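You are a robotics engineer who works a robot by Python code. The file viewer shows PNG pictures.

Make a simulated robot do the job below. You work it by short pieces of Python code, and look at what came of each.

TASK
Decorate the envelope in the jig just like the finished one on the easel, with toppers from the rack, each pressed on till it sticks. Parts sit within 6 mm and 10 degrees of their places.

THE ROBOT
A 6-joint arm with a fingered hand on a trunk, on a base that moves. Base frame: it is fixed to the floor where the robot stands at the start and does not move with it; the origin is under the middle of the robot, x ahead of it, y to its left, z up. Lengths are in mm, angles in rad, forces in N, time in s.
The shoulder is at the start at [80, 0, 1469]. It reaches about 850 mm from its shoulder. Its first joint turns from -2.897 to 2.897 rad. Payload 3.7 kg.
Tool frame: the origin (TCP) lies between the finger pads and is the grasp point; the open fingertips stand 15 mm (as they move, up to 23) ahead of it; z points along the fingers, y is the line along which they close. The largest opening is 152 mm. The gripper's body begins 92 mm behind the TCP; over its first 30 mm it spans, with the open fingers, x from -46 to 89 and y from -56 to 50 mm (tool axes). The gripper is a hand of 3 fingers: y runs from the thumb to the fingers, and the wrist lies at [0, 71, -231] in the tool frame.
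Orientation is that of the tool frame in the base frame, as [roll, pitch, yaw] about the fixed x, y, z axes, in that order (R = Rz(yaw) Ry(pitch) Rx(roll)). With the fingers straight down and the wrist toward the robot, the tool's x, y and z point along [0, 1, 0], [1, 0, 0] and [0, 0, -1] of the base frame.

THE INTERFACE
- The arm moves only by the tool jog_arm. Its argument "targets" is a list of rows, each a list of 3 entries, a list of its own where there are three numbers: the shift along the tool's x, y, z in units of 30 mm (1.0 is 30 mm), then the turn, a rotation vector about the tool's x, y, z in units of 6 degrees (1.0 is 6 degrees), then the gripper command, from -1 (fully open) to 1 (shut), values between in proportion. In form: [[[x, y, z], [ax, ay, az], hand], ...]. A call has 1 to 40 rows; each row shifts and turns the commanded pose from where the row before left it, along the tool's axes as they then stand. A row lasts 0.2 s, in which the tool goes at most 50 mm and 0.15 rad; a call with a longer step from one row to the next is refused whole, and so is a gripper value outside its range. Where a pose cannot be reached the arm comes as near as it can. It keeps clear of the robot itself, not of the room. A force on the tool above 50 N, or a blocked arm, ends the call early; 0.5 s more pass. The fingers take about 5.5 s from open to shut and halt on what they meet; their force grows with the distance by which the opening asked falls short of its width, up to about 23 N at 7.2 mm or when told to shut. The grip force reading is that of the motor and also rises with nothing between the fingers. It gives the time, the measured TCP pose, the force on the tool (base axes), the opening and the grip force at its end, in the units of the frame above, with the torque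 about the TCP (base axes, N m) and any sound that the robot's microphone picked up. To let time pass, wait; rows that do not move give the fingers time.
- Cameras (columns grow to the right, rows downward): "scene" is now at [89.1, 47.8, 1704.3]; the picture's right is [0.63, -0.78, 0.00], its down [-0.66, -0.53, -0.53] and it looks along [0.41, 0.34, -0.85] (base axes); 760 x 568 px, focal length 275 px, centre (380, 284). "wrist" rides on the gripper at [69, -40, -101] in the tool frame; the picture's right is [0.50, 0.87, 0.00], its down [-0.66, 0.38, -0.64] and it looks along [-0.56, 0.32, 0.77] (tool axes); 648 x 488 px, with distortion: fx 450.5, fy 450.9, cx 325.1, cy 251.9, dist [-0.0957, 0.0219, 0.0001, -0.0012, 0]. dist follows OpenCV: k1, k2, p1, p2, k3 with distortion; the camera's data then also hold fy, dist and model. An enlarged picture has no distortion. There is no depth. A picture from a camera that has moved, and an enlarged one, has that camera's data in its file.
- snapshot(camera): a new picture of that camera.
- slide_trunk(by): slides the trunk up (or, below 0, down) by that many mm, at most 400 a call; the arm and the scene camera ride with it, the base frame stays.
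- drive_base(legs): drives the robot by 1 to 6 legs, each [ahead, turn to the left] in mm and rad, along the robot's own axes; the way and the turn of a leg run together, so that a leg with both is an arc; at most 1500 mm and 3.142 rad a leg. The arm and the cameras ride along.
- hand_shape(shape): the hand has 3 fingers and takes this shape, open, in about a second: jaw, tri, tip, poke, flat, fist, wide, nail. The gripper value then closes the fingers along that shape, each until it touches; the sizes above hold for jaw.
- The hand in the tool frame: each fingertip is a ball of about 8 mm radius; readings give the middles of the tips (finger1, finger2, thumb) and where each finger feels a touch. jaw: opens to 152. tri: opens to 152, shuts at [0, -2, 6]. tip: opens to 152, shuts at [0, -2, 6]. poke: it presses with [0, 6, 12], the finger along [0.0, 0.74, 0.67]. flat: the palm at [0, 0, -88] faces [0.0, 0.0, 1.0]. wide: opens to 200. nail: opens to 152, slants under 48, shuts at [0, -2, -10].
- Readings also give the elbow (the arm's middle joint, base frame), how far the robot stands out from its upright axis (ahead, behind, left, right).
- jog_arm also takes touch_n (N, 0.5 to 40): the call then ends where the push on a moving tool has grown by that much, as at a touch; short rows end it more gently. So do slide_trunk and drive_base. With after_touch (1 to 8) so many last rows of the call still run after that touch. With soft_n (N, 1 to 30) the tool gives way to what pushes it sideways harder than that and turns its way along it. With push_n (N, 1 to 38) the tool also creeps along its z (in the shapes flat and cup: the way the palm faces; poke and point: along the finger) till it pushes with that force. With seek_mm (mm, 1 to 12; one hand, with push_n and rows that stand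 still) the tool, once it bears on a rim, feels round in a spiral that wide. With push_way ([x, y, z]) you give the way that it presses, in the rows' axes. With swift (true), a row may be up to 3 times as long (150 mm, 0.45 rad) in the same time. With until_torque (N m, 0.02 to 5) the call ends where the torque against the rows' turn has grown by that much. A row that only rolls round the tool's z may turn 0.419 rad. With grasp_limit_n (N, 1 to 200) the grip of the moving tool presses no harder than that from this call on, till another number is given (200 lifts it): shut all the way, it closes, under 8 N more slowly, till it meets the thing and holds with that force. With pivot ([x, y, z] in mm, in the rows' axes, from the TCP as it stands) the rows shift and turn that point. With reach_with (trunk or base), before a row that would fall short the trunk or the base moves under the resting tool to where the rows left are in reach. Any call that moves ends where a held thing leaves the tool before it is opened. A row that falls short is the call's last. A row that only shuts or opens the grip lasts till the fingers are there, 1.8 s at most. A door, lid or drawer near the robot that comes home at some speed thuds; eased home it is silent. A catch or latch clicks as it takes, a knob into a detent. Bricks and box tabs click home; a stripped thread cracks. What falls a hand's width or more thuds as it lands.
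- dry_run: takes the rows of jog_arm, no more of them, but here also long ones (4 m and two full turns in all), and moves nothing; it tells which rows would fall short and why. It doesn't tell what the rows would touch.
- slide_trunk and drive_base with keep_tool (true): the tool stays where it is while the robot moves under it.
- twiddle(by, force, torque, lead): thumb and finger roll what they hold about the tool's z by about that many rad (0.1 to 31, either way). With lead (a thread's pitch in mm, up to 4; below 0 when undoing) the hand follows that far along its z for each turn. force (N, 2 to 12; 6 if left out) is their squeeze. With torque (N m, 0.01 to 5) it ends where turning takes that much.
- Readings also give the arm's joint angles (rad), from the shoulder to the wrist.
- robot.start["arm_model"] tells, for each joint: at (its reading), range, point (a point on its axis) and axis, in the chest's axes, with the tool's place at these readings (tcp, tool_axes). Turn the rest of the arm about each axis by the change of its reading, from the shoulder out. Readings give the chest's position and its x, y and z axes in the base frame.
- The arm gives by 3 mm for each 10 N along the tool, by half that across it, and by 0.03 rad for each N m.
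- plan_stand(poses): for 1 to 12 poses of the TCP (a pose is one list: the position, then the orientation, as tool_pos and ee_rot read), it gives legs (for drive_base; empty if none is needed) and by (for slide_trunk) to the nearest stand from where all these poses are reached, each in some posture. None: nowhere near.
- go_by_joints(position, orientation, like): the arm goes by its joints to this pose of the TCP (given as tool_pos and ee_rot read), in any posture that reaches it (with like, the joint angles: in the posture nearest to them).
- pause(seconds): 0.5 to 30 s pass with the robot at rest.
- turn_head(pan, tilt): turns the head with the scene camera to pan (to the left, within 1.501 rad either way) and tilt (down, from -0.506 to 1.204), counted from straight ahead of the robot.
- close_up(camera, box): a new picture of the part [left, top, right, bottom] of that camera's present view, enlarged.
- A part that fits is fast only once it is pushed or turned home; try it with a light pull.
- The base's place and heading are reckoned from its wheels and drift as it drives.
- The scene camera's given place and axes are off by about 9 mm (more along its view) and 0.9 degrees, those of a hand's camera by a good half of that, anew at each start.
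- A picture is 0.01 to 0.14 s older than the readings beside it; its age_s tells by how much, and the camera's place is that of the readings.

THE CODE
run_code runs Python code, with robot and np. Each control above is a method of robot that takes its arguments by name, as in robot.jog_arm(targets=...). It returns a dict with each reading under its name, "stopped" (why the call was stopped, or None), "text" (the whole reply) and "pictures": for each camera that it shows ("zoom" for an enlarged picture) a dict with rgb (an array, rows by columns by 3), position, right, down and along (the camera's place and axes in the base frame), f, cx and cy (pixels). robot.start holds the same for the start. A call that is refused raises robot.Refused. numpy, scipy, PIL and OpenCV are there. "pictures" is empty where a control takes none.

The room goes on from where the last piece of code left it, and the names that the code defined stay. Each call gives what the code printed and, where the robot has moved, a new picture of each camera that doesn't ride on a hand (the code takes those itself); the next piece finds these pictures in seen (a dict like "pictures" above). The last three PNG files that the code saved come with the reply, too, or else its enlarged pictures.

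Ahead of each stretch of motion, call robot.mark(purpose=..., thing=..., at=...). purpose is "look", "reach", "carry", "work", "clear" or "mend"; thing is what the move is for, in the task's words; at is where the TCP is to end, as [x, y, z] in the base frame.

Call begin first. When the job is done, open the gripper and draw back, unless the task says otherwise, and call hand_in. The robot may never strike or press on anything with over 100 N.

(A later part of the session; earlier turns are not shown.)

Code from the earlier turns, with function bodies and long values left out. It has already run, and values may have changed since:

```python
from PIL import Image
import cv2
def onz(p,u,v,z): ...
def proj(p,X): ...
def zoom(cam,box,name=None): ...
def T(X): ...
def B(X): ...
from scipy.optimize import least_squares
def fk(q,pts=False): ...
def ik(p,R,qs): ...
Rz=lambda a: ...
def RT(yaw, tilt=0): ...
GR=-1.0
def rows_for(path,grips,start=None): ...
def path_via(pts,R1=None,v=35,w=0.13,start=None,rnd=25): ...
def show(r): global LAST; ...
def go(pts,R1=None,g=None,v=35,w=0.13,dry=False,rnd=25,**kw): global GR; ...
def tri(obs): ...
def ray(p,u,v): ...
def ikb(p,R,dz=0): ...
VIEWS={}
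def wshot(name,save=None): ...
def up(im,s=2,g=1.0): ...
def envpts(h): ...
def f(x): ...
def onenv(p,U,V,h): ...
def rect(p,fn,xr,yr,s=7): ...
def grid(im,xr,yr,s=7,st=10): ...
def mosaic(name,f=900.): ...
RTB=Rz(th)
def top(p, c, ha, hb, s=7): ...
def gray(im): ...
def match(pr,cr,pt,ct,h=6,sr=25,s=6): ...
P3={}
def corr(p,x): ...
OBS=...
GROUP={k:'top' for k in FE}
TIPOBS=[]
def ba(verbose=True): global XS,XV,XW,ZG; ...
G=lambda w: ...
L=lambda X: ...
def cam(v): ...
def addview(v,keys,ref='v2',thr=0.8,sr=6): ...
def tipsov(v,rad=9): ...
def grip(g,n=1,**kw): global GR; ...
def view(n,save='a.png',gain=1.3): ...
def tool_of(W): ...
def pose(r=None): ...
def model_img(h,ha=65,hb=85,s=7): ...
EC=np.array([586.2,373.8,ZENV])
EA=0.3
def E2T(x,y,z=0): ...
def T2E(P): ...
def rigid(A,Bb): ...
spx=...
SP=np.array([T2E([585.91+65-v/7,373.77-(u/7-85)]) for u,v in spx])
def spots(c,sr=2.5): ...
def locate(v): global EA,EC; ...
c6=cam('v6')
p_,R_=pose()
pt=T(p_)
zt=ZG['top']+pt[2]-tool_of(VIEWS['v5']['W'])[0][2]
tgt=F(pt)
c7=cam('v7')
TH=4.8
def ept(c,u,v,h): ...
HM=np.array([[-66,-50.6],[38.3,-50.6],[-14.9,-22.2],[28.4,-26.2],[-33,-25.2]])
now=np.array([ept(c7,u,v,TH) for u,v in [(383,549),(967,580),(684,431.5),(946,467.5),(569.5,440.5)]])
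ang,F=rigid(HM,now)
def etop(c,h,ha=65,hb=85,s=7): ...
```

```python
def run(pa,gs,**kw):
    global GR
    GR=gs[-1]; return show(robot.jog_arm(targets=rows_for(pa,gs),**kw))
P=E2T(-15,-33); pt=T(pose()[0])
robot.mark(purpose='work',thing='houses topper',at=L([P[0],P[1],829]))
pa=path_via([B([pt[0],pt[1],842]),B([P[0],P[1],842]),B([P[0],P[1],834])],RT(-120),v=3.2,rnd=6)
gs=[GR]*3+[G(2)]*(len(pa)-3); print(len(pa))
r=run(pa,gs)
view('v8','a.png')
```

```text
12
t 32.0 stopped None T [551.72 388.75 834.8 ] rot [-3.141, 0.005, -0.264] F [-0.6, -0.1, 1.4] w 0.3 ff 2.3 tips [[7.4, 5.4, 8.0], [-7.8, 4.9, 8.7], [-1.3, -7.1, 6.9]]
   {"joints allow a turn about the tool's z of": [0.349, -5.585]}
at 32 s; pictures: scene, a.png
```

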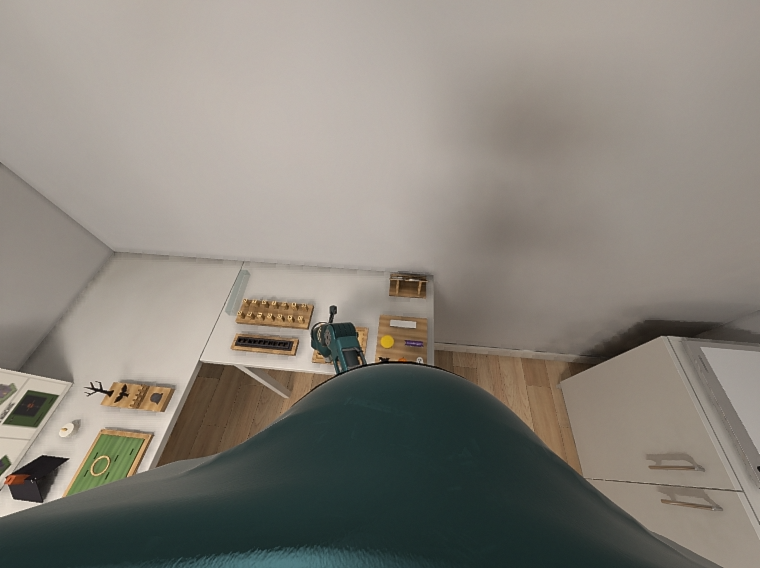

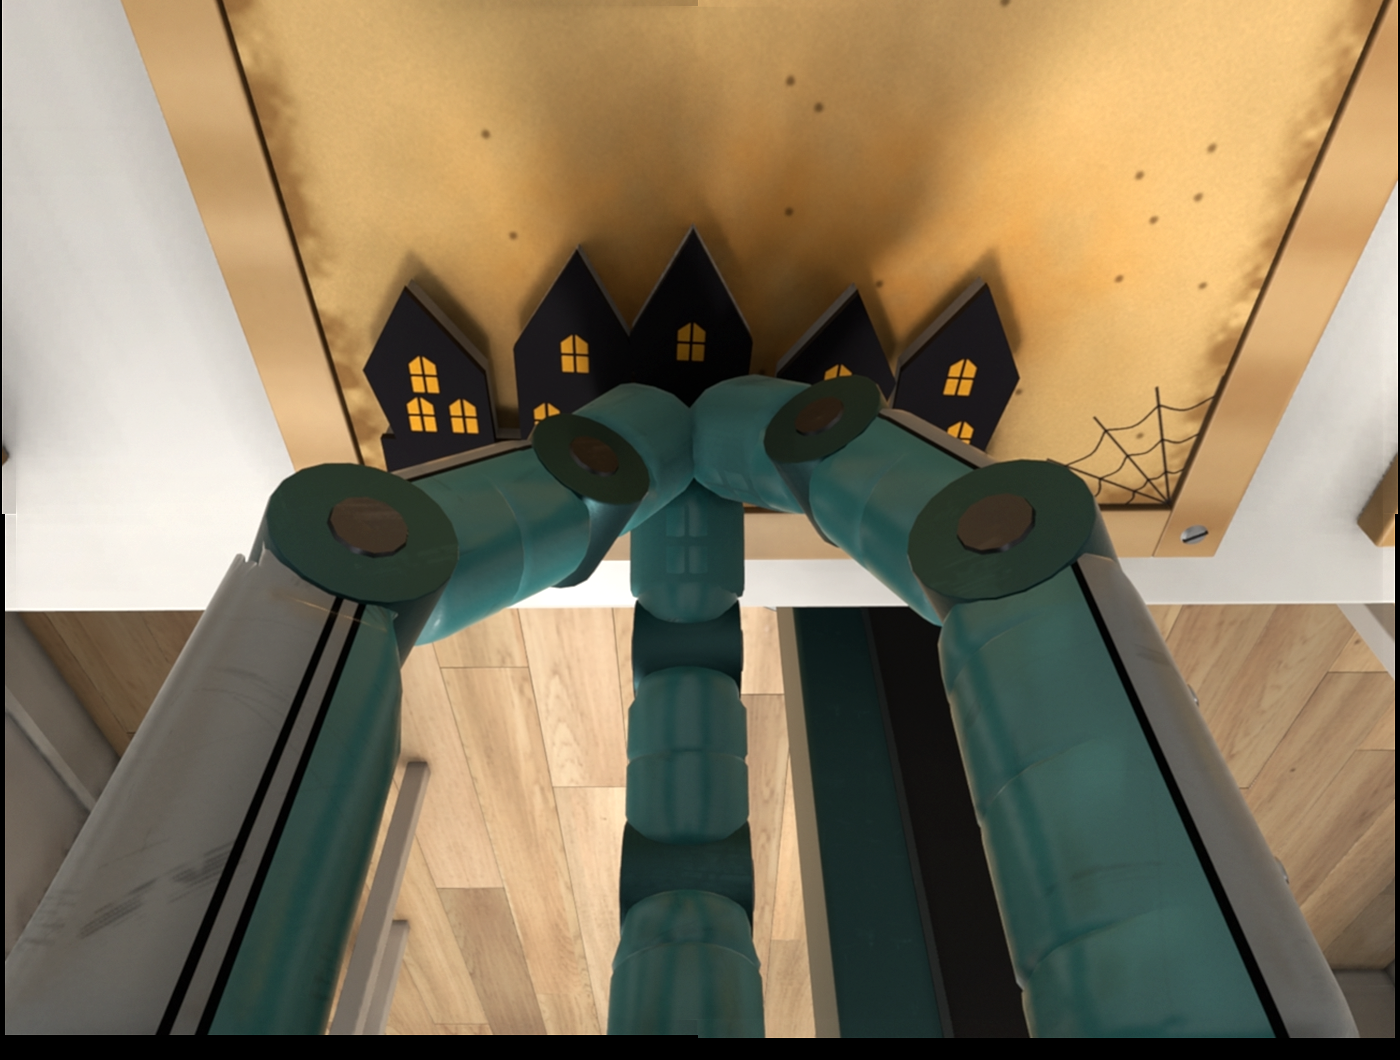

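```python
print(T(pose()[0]))
r=grip(GR,12,push_n=15); print(r['text'])
view('v9','a.png')
```

```text
[551.96 389.48 834.47]
t 34.6 stopped None T [552.59 388.93 832.4 ] rot [-3.138, -0.004, -0.264] F [-1.9, -0.8, 15.6] w 0.3 ff 4.6 tips [[7.6, 3.7, 6.7], [-6.7, 3.8, 6.5], [0.5, -6.1, 7.2]]
   {'mean force': [-2.02, -2.03, 14.56], "joints allow a turn about the tool's z of": [0.349, -5.585]}
t: 34.6
tool_pos: [433.1, 518.7, 832.4]
ee_rot: [-3.138, -0.004, -0.264]
wrist_force: [-1.9, -0.8, 15.6]
mean force: [-2.02, -2.03, 14.56]
wrist_torque: [-0.04, 0.06, 0.01]
grip_width: 0.3
finger_force: 4.6
shape: jaw
fingertips: [[7.6, 3.7, 6.7], [-6.7, 3.8, 6.5], [0.5, -6.1, 7.2]]
joint angles: [-0.496, 0.04, 0.0, 1.408, 0.463, -0.885, 2.377]
elbow: [223.4, 280.3, 1128.8]
joints allow a turn about the tool's z of: [0.349, -5.585]
trunk travel left (down, up): [-829.0, 11.0]
robot x, y, heading: [111.4, 226.8, 0.236]
stands out: [490.0, 268.0, 304.0, 304.0]
chest position: [108.5, 226.0, 1469.2]
chest axes: [[0.9715, 0.2371, 0.0018], [-0.2372, 0.9715, 0.001], [-0.0015, -0.0014, 1.0]]
head pan, tilt: [0.119, 0.998]
at 35 s; pictures: scene, a.png
```

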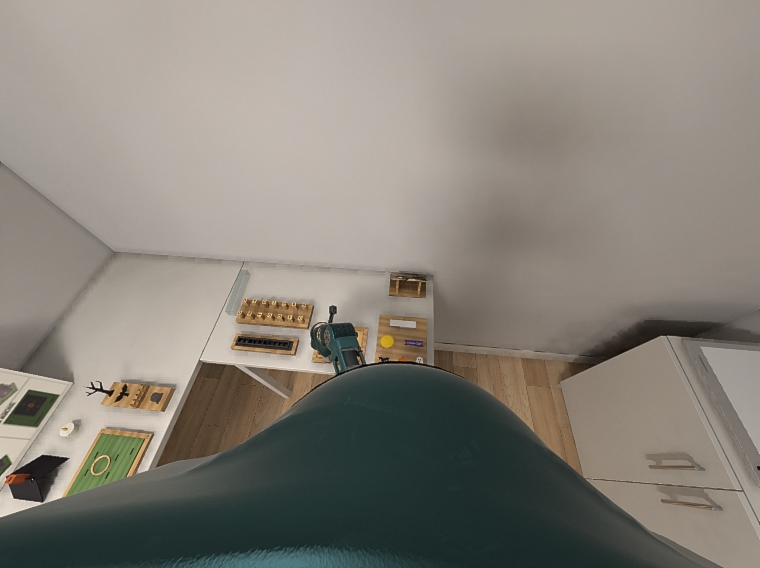

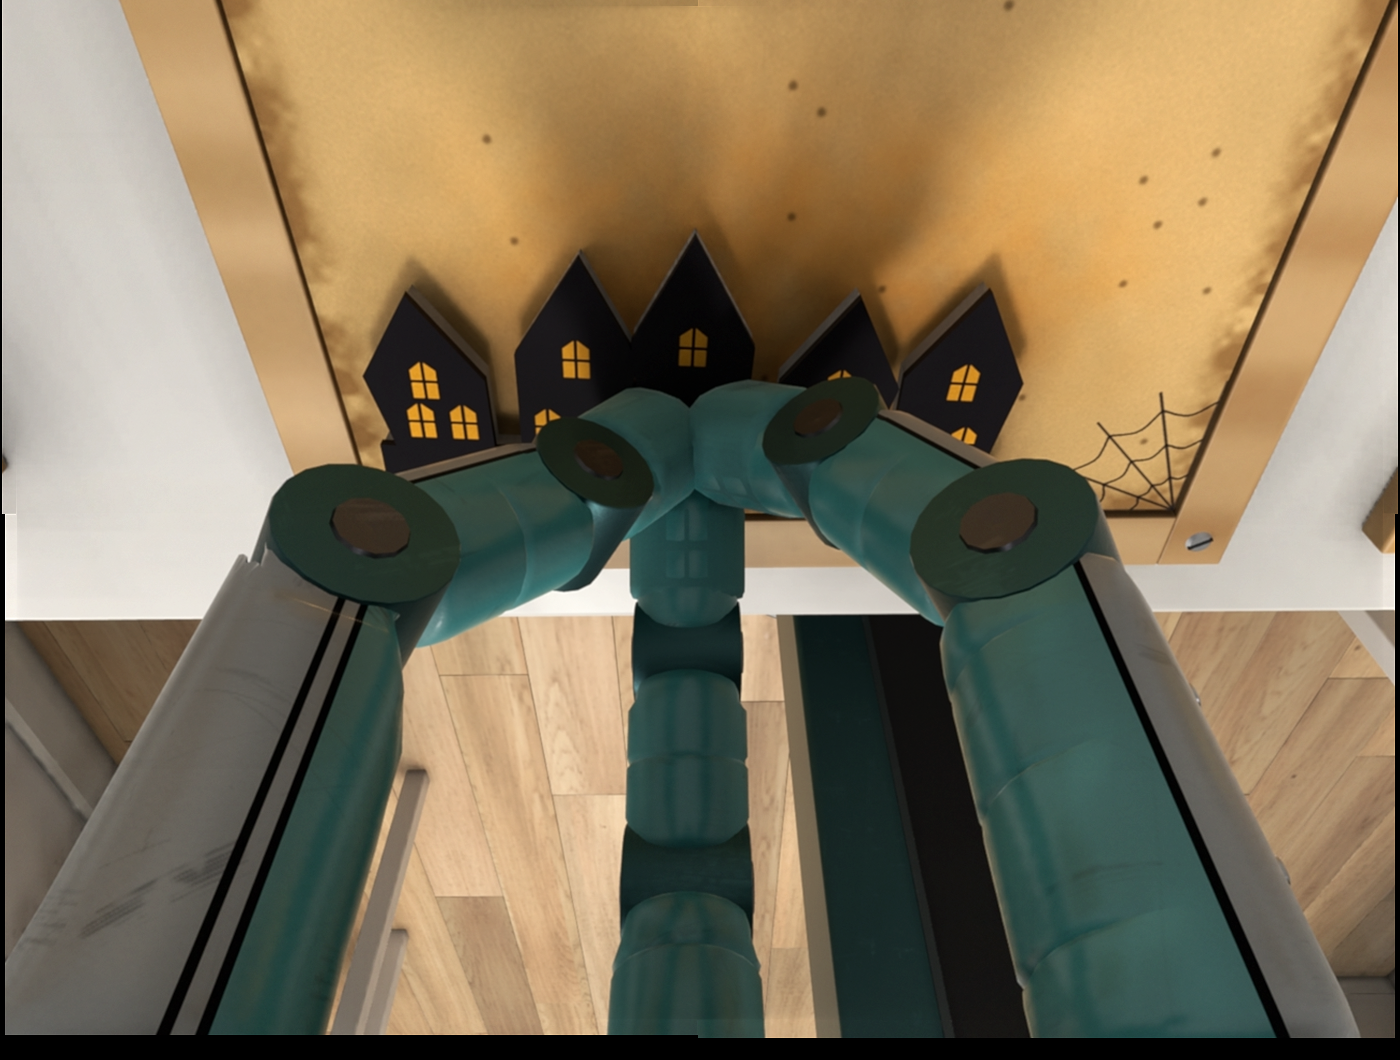

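```python
pt=T(pose()[0]); P=E2T(-23,14)
robot.mark(purpose='work',thing='houses topper',at=L([*E2T(-23,5)[:2],830.5]))
r=go([B([pt[0],pt[1],847]),B([P[0],P[1],847]),B([P[0],P[1],839])],RT(-120),v=12,rnd=8)
print(T(pose()[0]),P)
view('v10','a.png'); locate('v10')
```

```text
t 36.9 stopped None T [597.38 396.5  831.3 ] rot [3.135, 0.004, -0.257] F [0.8, 0.4, -0.3] w 0.3 ff 2.7 tips [[7.6, 3.7, 6.7], [-6.7, 3.8, 6.5], [0.3, -7.5, 7.7]]
   {"joints allow a turn about the tool's z of": [0.349, -1.571]}
[599.48 395.6  831.76] [599.5  396.63 809.08]
n 10 EC [586.63 373.3  809.27] EA 0.42 res 0.21 0.8
at 37 s; pictures: scene, a.png
```

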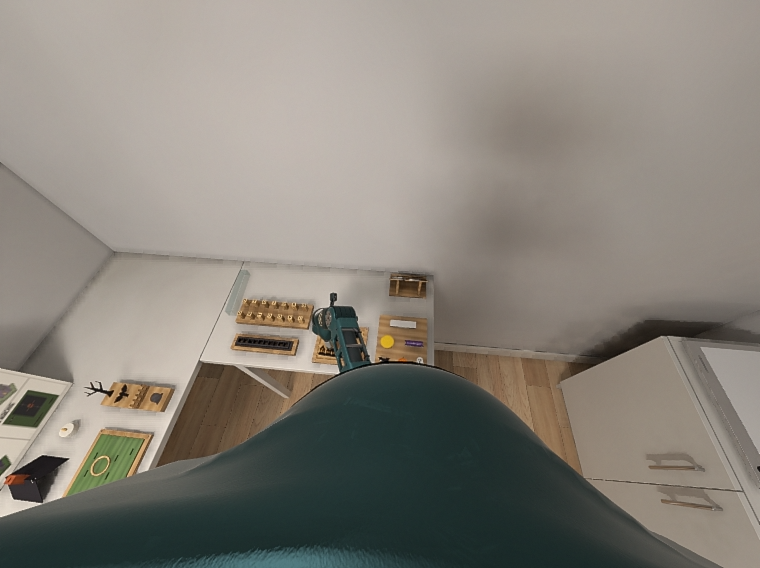

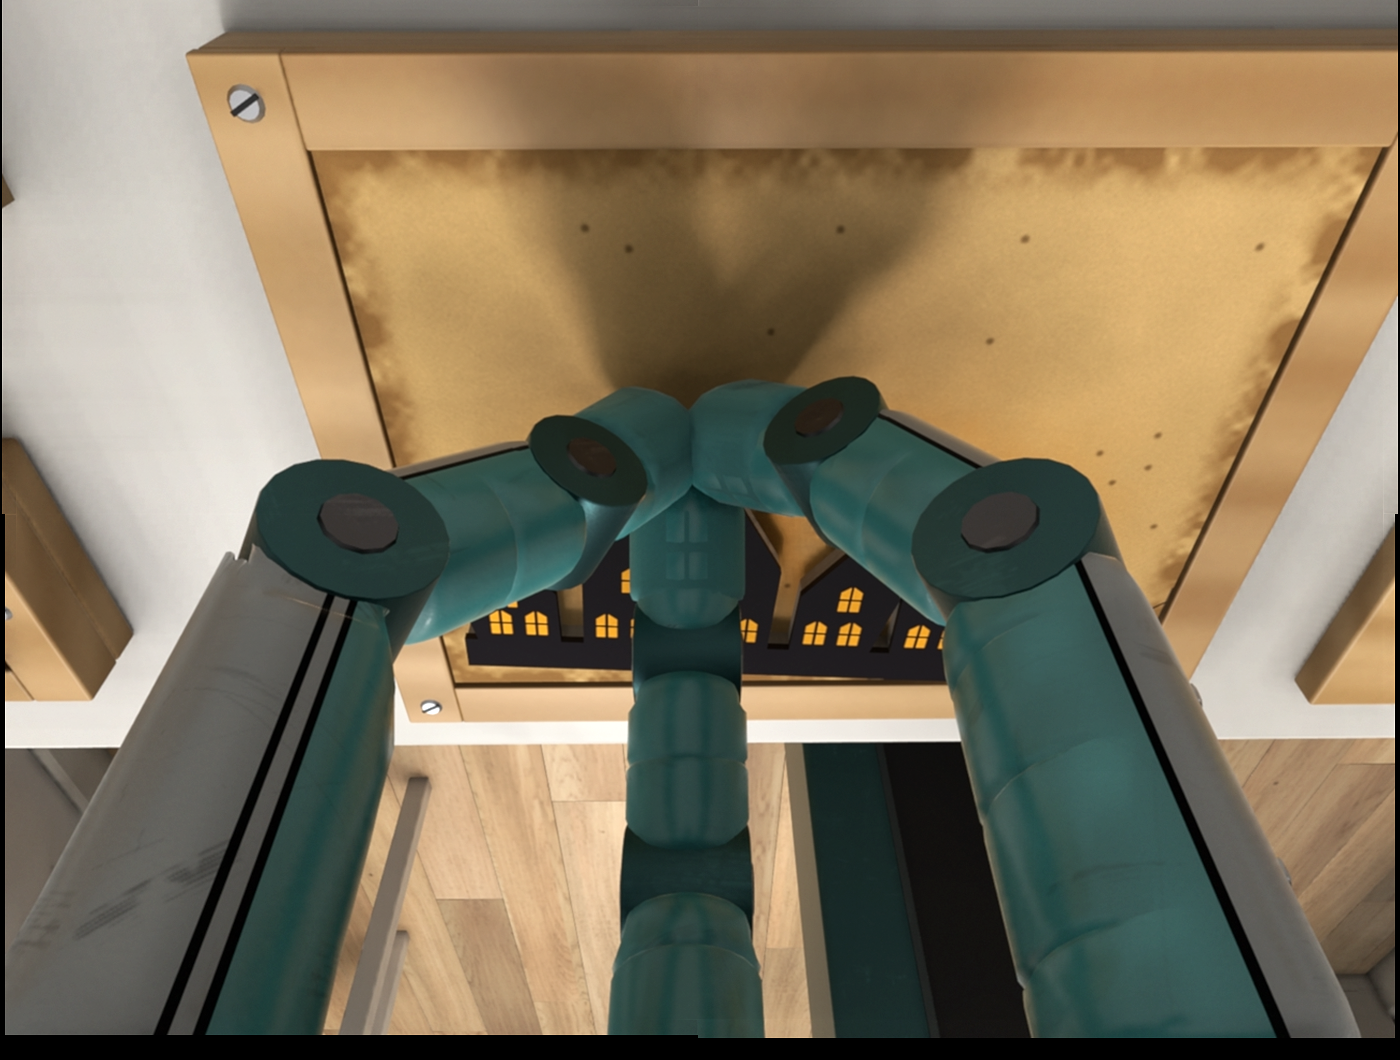

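```python
c=cam('v10'); print('before',ept(c,470,664,TH),ept(c,850,600.5,TH))
P0=E2T(-23,10); P=E2T(-23,0.5)
r=go([B([P0[0],P0[1],829.2]),B([P[0],P[1],829.2])],None,v=1.6,rnd=2,touch_n=2)
print(T2E(T(pose()[0])),T(pose()[0]))
view('v11','a.png'); locate('v11')
Image.fromarray(cv2.addWeighted(etop(cam('v11'),TH),0.8,model_img(TH),0.6,0)).save('b.png')
```

```text
before [-67.23 -44.41] [  8.38 -26.79]
t 39.6 stopped stopped in row 10: the force on the tool changed by as much as was asked; the commanded pose now lies on the row's line, as far along as the tool got T [586.46 396.32 829.8 ] rot [3.136, 0.001, -0.257] F [0.8, 0.1, 0.7] w 0.3 ff 3.1 tips [[6.8, 4.0, 6.0], [-7.2, 4.6, 5.6], [0.1, -7.6, 5.3]]
   {"joints allow a turn about the tool's z of": [0.349, -1.745], 'stopped in row 10': "the force on the tool changed by as much as was asked; the commanded pose now lies on the row's line, as far along as the tool got"}
[-22.68   0.23] [586.69 395.98 830.12]
n 4 EC [584.24 372.26 809.05] EA 0.34 res 0.15 0.3
at 40 s; pictures: scene, a.png, b.png
```

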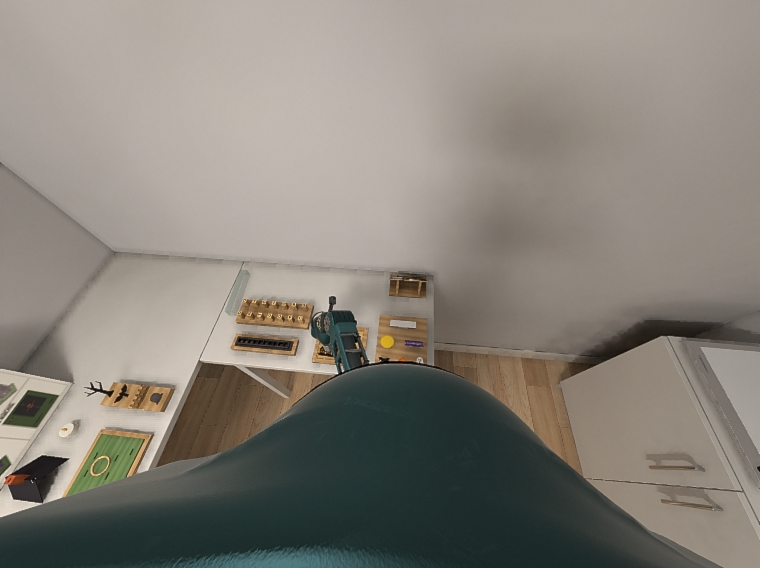

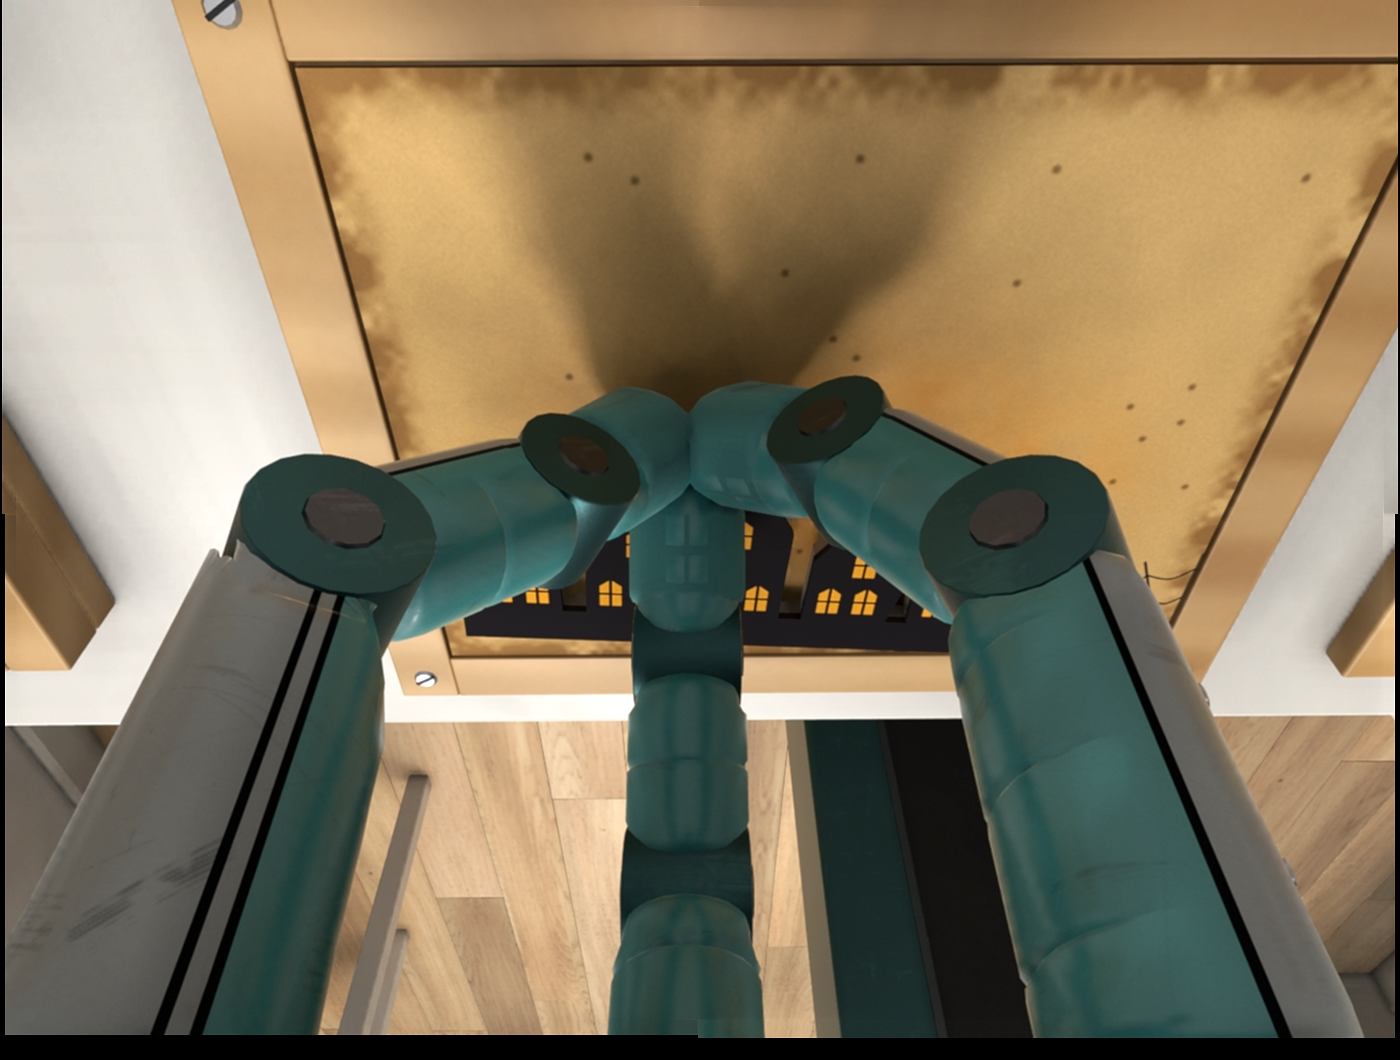

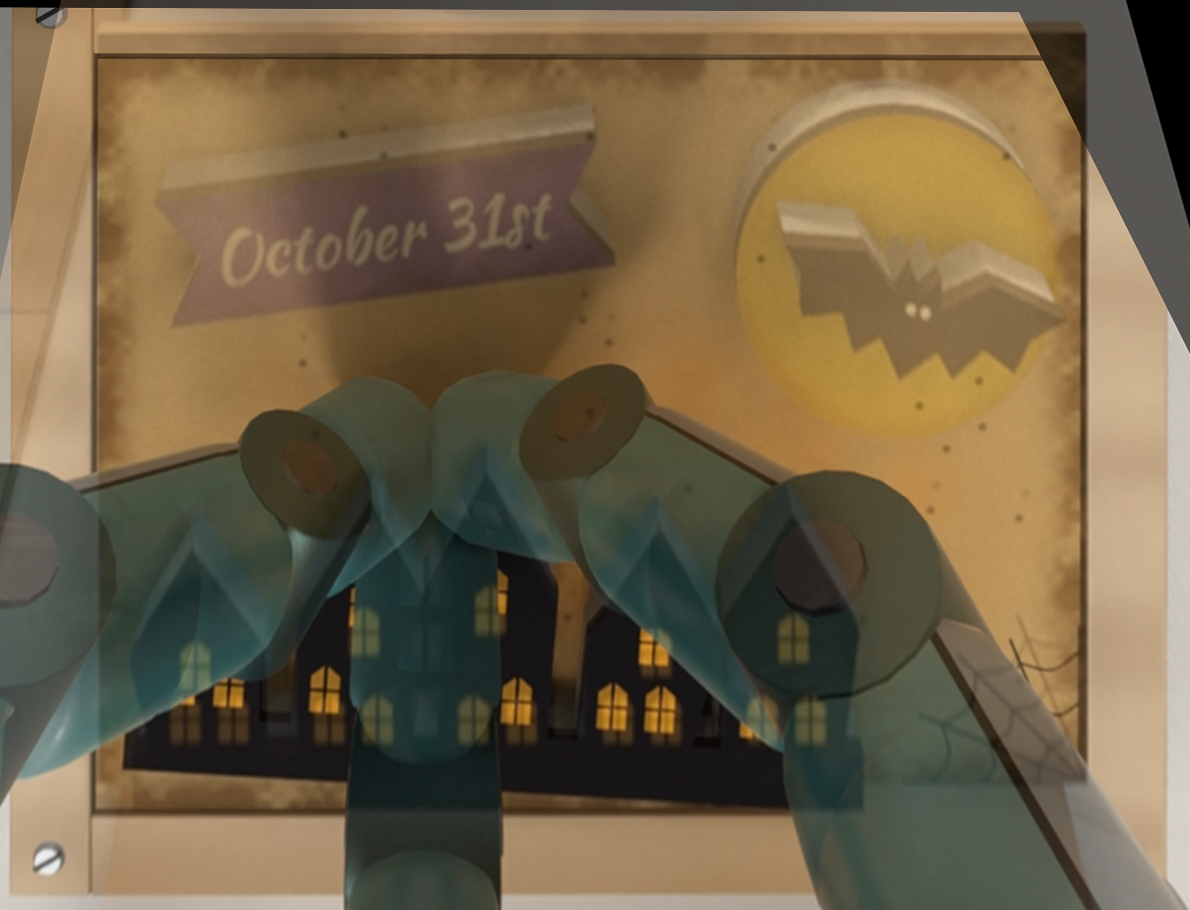

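```python
pt=T(pose()[0])
r=go([B([pt[0]+7,pt[1],827.2])],None,v=6)
r=go([B([pt[0]-0.5,pt[1],827.2])],None,v=1.6,touch_n=2)
p_,R_=pose()
if r['stopped']:
    r=run([(p_+B([-1.0,0,0]),R_)]*5,[GR]*5)
view('v12','a.png'); EC[:2]=[585.3,373]; locate('v12'); locate('v12'); print(T2E(T(pose()[0])))
Image.fromarray(cv2.addWeighted(etop(cam('v12'),TH),0.8,model_img(TH),0.6,0)).save('b.png')
zoom('scene',[303,316,379,373],'c.png');
```

```text
t 40.5 stopped None T [593.72 396.75 826.9 ] rot [3.135, 0.001, -0.257] F [-0.6, -0.7, 1.3] w 0.9 ff 3.2 tips [[6.8, 4.0, 6.0], [-7.2, 4.6, 5.6], [0.1, -7.6, 5.3]]
   {"joints allow a turn about the tool's z of": [0.349, -1.571]}
t 41.6 stopped stopped in row 3: the force on the tool changed by as much as was asked; the commanded pose now lies on the row's line, as far along as the tool got T [594.08 396.55 827.3 ] rot [3.136, 0.0, -0.258] F [1.2, 0.0, 1.4] w 0.0 ff 5.0 tips [[6.8, 4.0, 6.0], [-7.2, 4.6, 5.6], [0.1, -7.6, 5.3]]
   {"joints allow a turn about the tool's z of": [0.349, -1.571], 'stopped in row 3': "the force on the tool changed by as much as was asked; the commanded pose now lies on the row's line, as far along as the tool got"}
t 42.6 stopped None T [593.71 396.34 827.9 ] rot [3.137, 0.0, -0.258] F [0.6, 1.1, 4.6] w 0.0 ff 4.7 tips [[6.4, 4.5, 6.9], [-7.3, 4.4, 6.9], [0.4, -7.5, 7.3]]
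   {'mean force': [0.44, 0.04, 3.42], "joints allow a turn about the tool's z of": [0.349, -1.571]}
n 12 EC [585.11 374.04 810.24] EA 0.25 res 0.25 0.7
n 12 EC [585.09 374.03 810.21] EA 0.27 res 0.07 0.9
[-23.58   9.07]
at 43 s; pictures: scene, a.png, b.png, c.png
```

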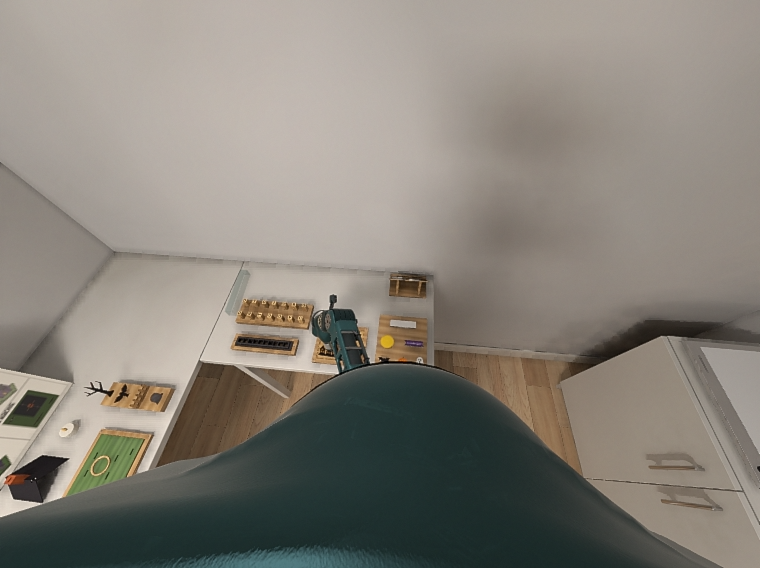

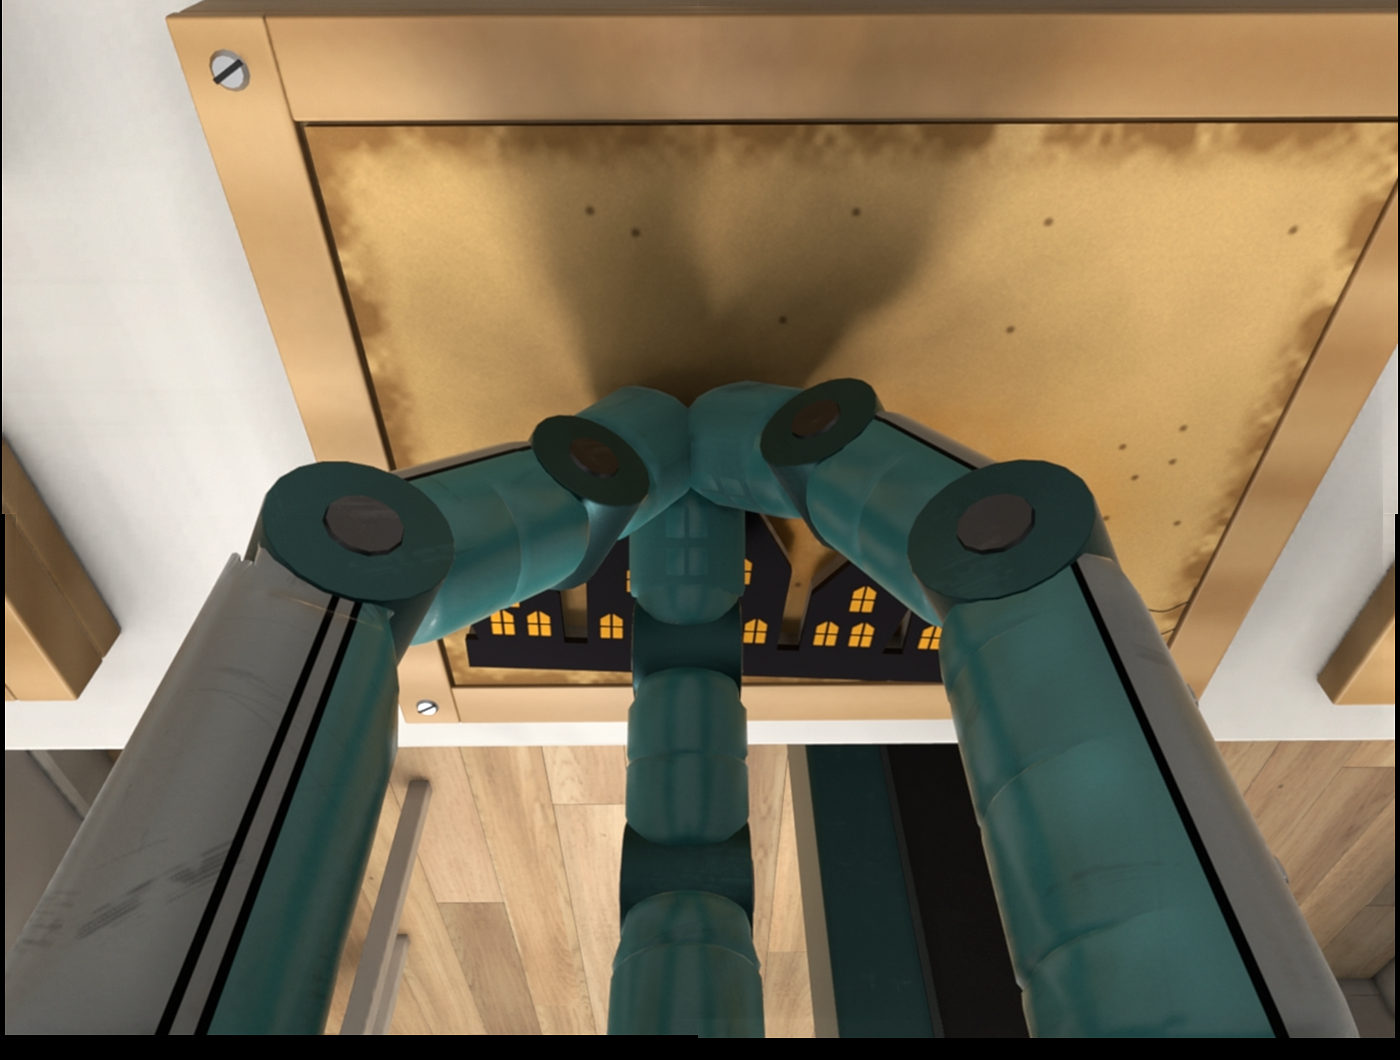

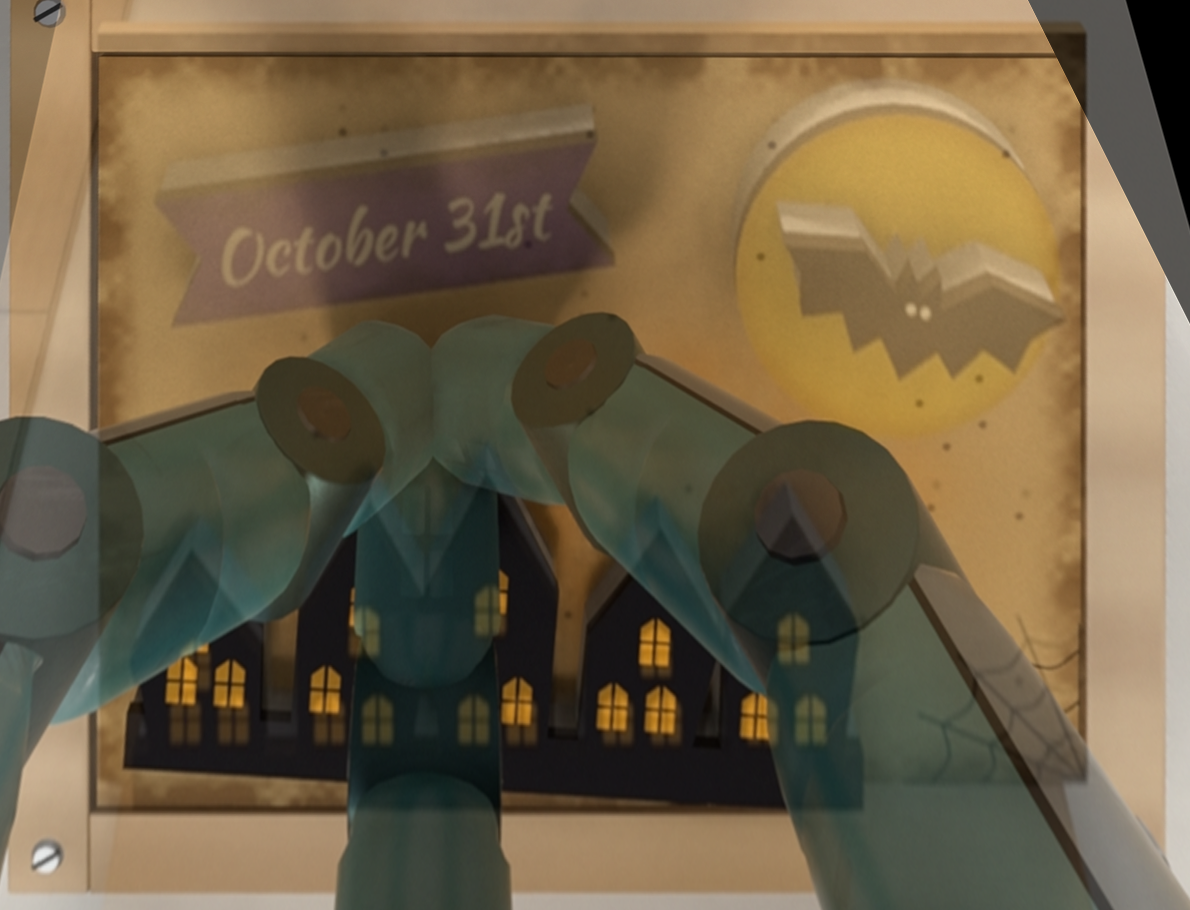

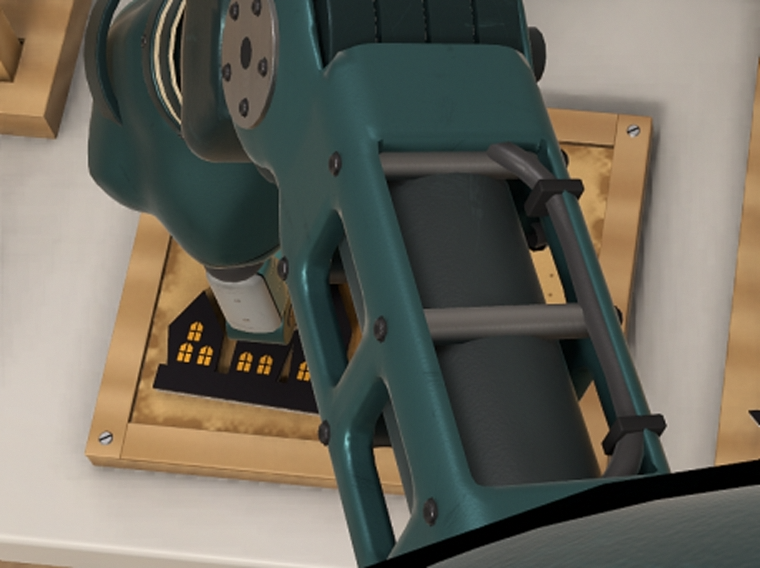

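```python
def rel(dT,n=1,still=0,g=None,**kw):
    p_,R_=pose(); g=GR if g is None else g
    pa=[(p_+B(dT)*(i+1)/n,R_) for i in range(n)]; pa+=[pa[-1]]*still
    return run(pa,[g]*len(pa),**kw)
r=rel([-2,0,2.7],2,3)
for i in range(5):
    Fm=T(r['mean force']); print('  Fm',Fm,T2E(T(pose()[0])))
    if Fm[0]>2 or np.linalg.norm(Fm)>5: break
    r=rel([-1.2,0,0],1,3)
view('v13',None); locate('v13'); locate('v13')
Image.fromarray(cv2.addWeighted(etop(cam('v13'),TH),0.8,model_img(TH),0.6,0)).save('b.png')
```

```text
t 44.1 stopped None T [591.92 395.06 829.7 ] rot [3.136, 0.0, -0.258] F [0.4, 1.1, 0.0] w 0.0 ff 3.7 tips [[6.4, 4.5, 6.9], [-7.3, 4.4, 6.9], [-0.5, -6.9, 7.4]]
   {'mean force': [-0.11, 0.09, 0.18], "joints allow a turn about the tool's z of": [0.349, -1.571]}
  Fm [-0.08  0.12  0.18] [-22.69   5.58]
t 45.2 stopped None T [590.54 398.43 828.9 ] rot [3.136, 0.0, -0.258] F [0.6, 0.4, 0.3] w 0.0 ff 2.4 tips [[6.4, 4.5, 6.9], [-7.3, 4.4, 6.9], [0.0, -7.0, 7.0]]
   {'mean force': [1.07, 0.55, 0.13], "joints allow a turn about the tool's z of": [0.349, -1.571]}
  Fm [1.18 0.25 0.13] [-23.85   5.14]
t 46.1 stopped None T [589.46 397.48 829.5 ] rot [3.136, 0.0, -0.258] F [1.2, 1.2, 0.8] w 0.0 ff 3.0 tips [[6.4, 4.5, 6.9], [-6.7, 4.3, 5.7], [0.0, -7.0, 7.0]]
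   {'mean force': [0.26, 0.92, 0.72], "joints allow a turn about the tool's z of": [0.349, -1.745]}
  Fm [0.49 0.82 0.72] [-23.04   4.5 ]
t 47.0 stopped None T [588.   397.04 830.7 ] rot [3.136, 0.0, -0.258] F [1.4, 1.0, 1.3] w 0.0 ff 2.9 tips [[7.6, 3.7, 6.5], [-6.7, 4.3, 5.7], [-0.2, -8.2, 5.7]]
   {'mean force': [1.4, 1.04, 0.51], "joints allow a turn about the tool's z of": [0.349, -1.745]}
  Fm [1.62 0.64 0.51] [-23.5    3.19]
t 48.0 stopped None T [588.04 396.41 830.9 ] rot [3.136, 0.002, -0.258] F [1.4, 0.2, 0.7] w 1.1 ff 2.9 tips [[7.6, 3.7, 6.5], [-6.7, 4.3, 5.7], [0.0, -7.8, 5.6]]
   {'mean force': [1.55, 0.43, 0.85], "joints allow a turn about the tool's z of": [0.349, -1.745]}
  Fm [1.61 0.01 0.85] [-22.59   2.23]
t 48.9 stopped None T [585.25 396.44 828.8 ] rot [3.136, 0.0, -0.258] F [1.6, 1.2, 2.0] w 2.0 ff 3.3 tips [[7.6, 3.7, 6.5], [-8.1, 4.1, 5.2], [0.0, -7.8, 5.6]]
   {'mean force': [1.55, 0.77, 1.18], "joints allow a turn about the tool's z of": [0.349, -1.745]}
n 15 EC [583.87 372.62 808.57] EA 0.34 res 0.28 0.9
n 15 EC [583.89 372.65 808.6 ] EA 0.33 res 0.09 0.7
at 49 s; pictures: scene, b.png
```

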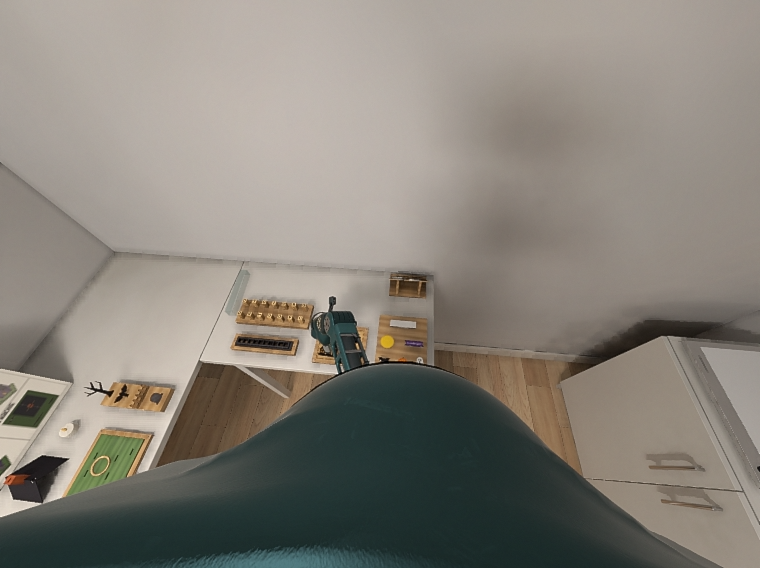

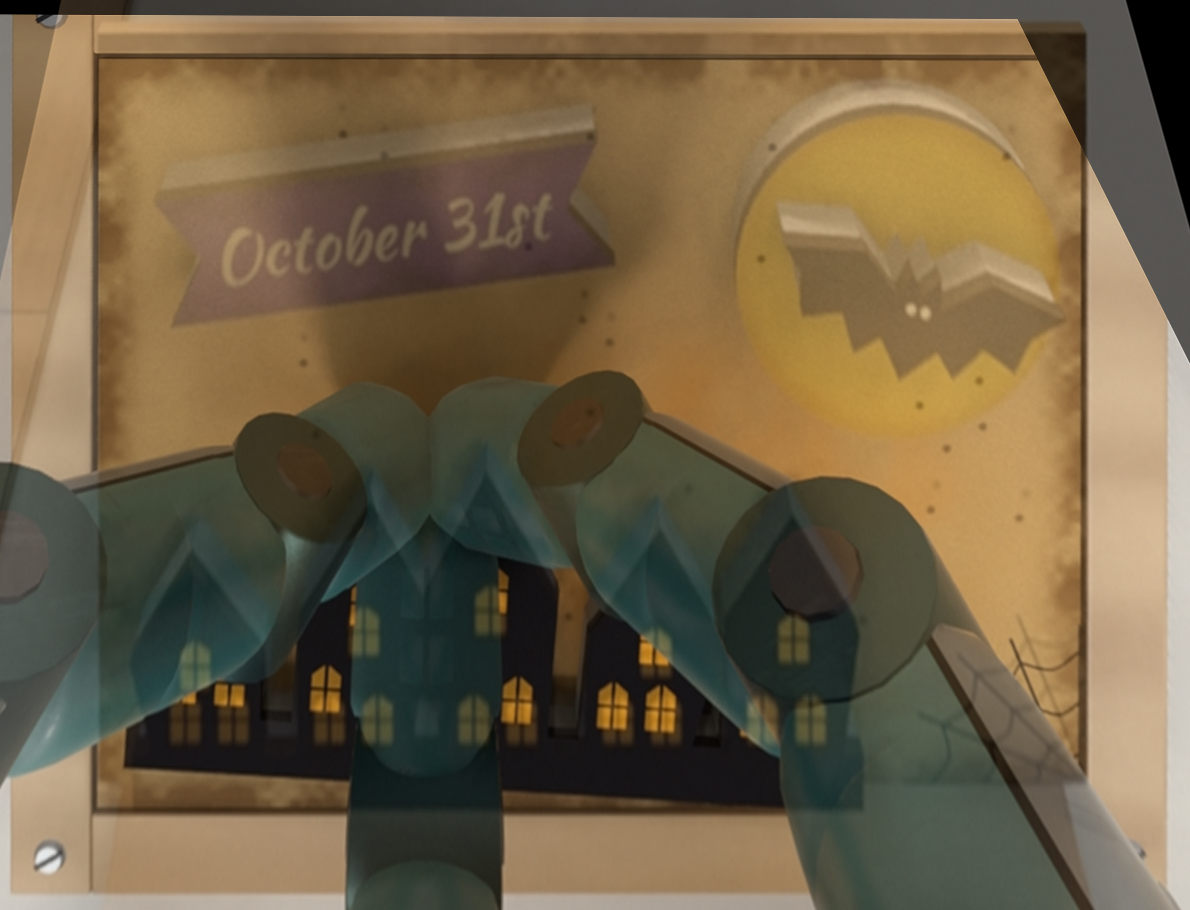

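```python
import inspect
def ba2():
    global XW,XS,XV,ZG
    ks=sorted({o[0] for o in OBS}); vs=sorted({o[1] for o in OBS if o[1][0]=='v'}); gs=sorted({GROUP[k] for k in ks})
    def un(x):
        i=12; xv={v:x[i+6*j:i+6*j+6] for j,v in enumerate(vs)}; i+=6*len(vs); zg=dict(zip(gs,x[i:i+len(gs)])); i+=len(gs)
        return x[:6],x[6:12],xv,zg,{k:np.r_[x[i+2*j:i+2*j+2],zg[GROUP[k]]] for j,k in enumerate(ks)}
    def f(x):
        xw,xs,xv,zg,P=un(x); r=[]; C={}
        for k,v,p,uv in OBS:
            if id(p) not in C: C[id(p)]=corr(p,xs if v[0]=='s' else xw+xv[v])
            r.append((proj(C[id(p)],B(P[k]))-uv)/0.6)
        t=[proj(corr(VIEWS[v]['m'],xw),X)-uv for v,X,uv in TIPOBS]
        r.append(np.r_[(t[0][0]+t[2][0])/4,t[1]/[2,5],t[3]/[2,5],(zg['scr']-813.7)/0.4])
        r+=[xw/[4,4,6,6,6,6],xs/[6,6,10,12,12,12]]+[xv[v]/[.7,.7,.7,2,2,2] for v in vs]
        return np.concatenate(r)
    x0=np.r_[XW,XS,np.zeros(6*len(vs)),[ZG[g] for g in gs],np.concatenate([P3[k][:2] for k in ks])]
    s=least_squares(f,x0,loss='soft_l1',f_scale=2); XW,XS,XV,ZG,P=un(s.x); P3.update(P); print(XW,XS,ZG,P['hBL'],P['bat'])
ba2()
ecs=[]
for v in ('v6','v7','v8','v10','v12'):
    EC=np.array([586,373.5,811.5]); locate(v); ecs.append(EC)
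EC=np.mean(ecs,0); EA=0.33; EC0=EC.copy(); print(EC0)
def circ(im,s,c0,r0=23.1,angs=range(0,360,4)):
    # yellow disc's edge in a rectified picture; c0 in px
    f=im.astype(np.float32); y=(f[...,0]+f[...,1])/2-f[...,2]; sat=y/((f[...,0]+f[...,1])/2+20); pts=[]
    for a in np.radians(list(angs)):
        rr=np.arange(r0-5,r0+5,0.1); u=c0[0]+rr*s*np.cos(a); v=c0[1]-rr*s*np.sin(a)
        pr=cv2.remap(sat,u[None].astype(np.float32),v[None].astype(np.float32),cv2.INTER_LINEAR)[0]; d=pr[:-6]-pr[6:]; i=d.argmax()
        if d[i]>0.15 and pr[i]>0.55: pts.append([u[i+3],v[i+3]])
    pts=np.array(pts); q=least_squares(lambda x:np.linalg.norm(pts-x[:2],axis=1)-x[2],[*c0,r0*s],loss='cauchy',f_scale=1).x
    return q[:2],q[2]/s,len(pts)
for v in ('v2','v3','v4','v5'):
    c,r_,n=circ(top(cam(v),[610,218,ZG['top']],35,35,7),7,(245,245)); print(v,610+35-c[1]/7,218-(c[0]/7-35),r_,n)
c,r_,n=circ(model_img(TH),7,(898,275)); MOON=np.array([c[0]/7-85,65-c[1]/7]); print(MOON,r_,n)
c4=cam('v4')
for nm,u,v in [('banTL',736,632),('banTR',1019,631),('banBR',1002,685),('batL',428,803),('batR',574,802),('batB',507,833)]: print(nm,T(onz(c4,u,v,ZG['top'])))
```

```text
[ 1.15  0.01 -8.99 -1.68  1.39  1.66] [-3.07  1.69  0.56  0.84 -9.27 -0.23] {'scr': np.float64(813.6471457454386), 'top': np.float64(822.8791092033136)} [659.71 220.55 822.88] [549.48 223.44 822.88]
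too few 0
too few 0
too few 0
too few 1
n 5 EC [589.67 374.19 813.58] EA 0.38 res 0.13 0.4
[586.73 373.64 811.92]
v2 610.1170387152206 218.50488528793755 23.271406887006947 88
v3 610.1881406496982 218.6033233071122 23.352644378582188 87
v4 610.2386005400201 218.68549280951208 23.247472214679245 90
v5 610.3414203634073 218.6557205628152 23.208582279823723 78
[43.21 25.66] 23.124776029136246 29
banTL [621.71 160.52 822.88]
banTR [622.09  96.87 822.88]
banBR [603.64  96.75 822.88]
batL [554.51 243.06 822.88]
batR [555.05 203.09 822.88]
batB [539.72 223.5  822.88]
at 49 s; pictures: none, as the robot has not moved
```

```python
ecs=[]
for v in ('v6','v7','v8','v10','v12'):
    EC=np.array([589.5,373.5,812.5]); locate(v); ecs.append(EC)
EC=np.mean(ecs,0)-[0.4,0,0]; EA=0.33; EC0=EC.copy(); print(EC0)
pt=T(pose()[0])
robot.mark(purpose='reach',thing='moon topper',at=L([609.2,218.6,831]))
pa=path_via([B([pt[0]+8,pt[1],862]),B([609.2,218.6,862]),B([609.2,218.6,846])],RT(-105),v=18,rnd=20)
r=run(pa,[GR]*2+[G(62)]*(len(pa)-2))
view('v14','a.png')
c,r_,n=circ(top(cam('v14'),[610,218,ZG['top']],35,35,7),7,(245,245)); mc=np.array([610+35-c[1]/7,218-(c[0]/7-35)]); print(mc,r_,n,T(pose()[0]))
```

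```text
n 10 EC [589.59 374.   811.74] EA 0.38 res 0.27 0.6
n 8 EC [589.98 373.57 812.09] EA 0.3 res 0.16 0.6
n 11 EC [589.71 374.45 812.57] EA 0.4 res 0.12 0.6
n 10 EC [591.   373.26 812.22] EA 0.5 res 0.18 0.6
n 12 EC [589.45 373.97 813.18] EA 0.31 res 0.14 0.7
[589.55 373.85 812.36]
t 52.2 stopped None T [608.29 218.92 846.6 ] rot [-3.137, -0.003, -0.002] F [0.5, 0.1, -0.1] w 62.3 ff 0.0 tips [[33.7, 20.7, 6.2], [-34.3, 19.7, 6.4], [0.1, -38.4, 5.7]]
   {"joints allow a turn about the tool's z of": [1.047, -4.887]}
[609.18 218.92] 23.55339365767384 90 [609.13 219.21 848.87]
at 52 s; pictures: scene, a.png
```

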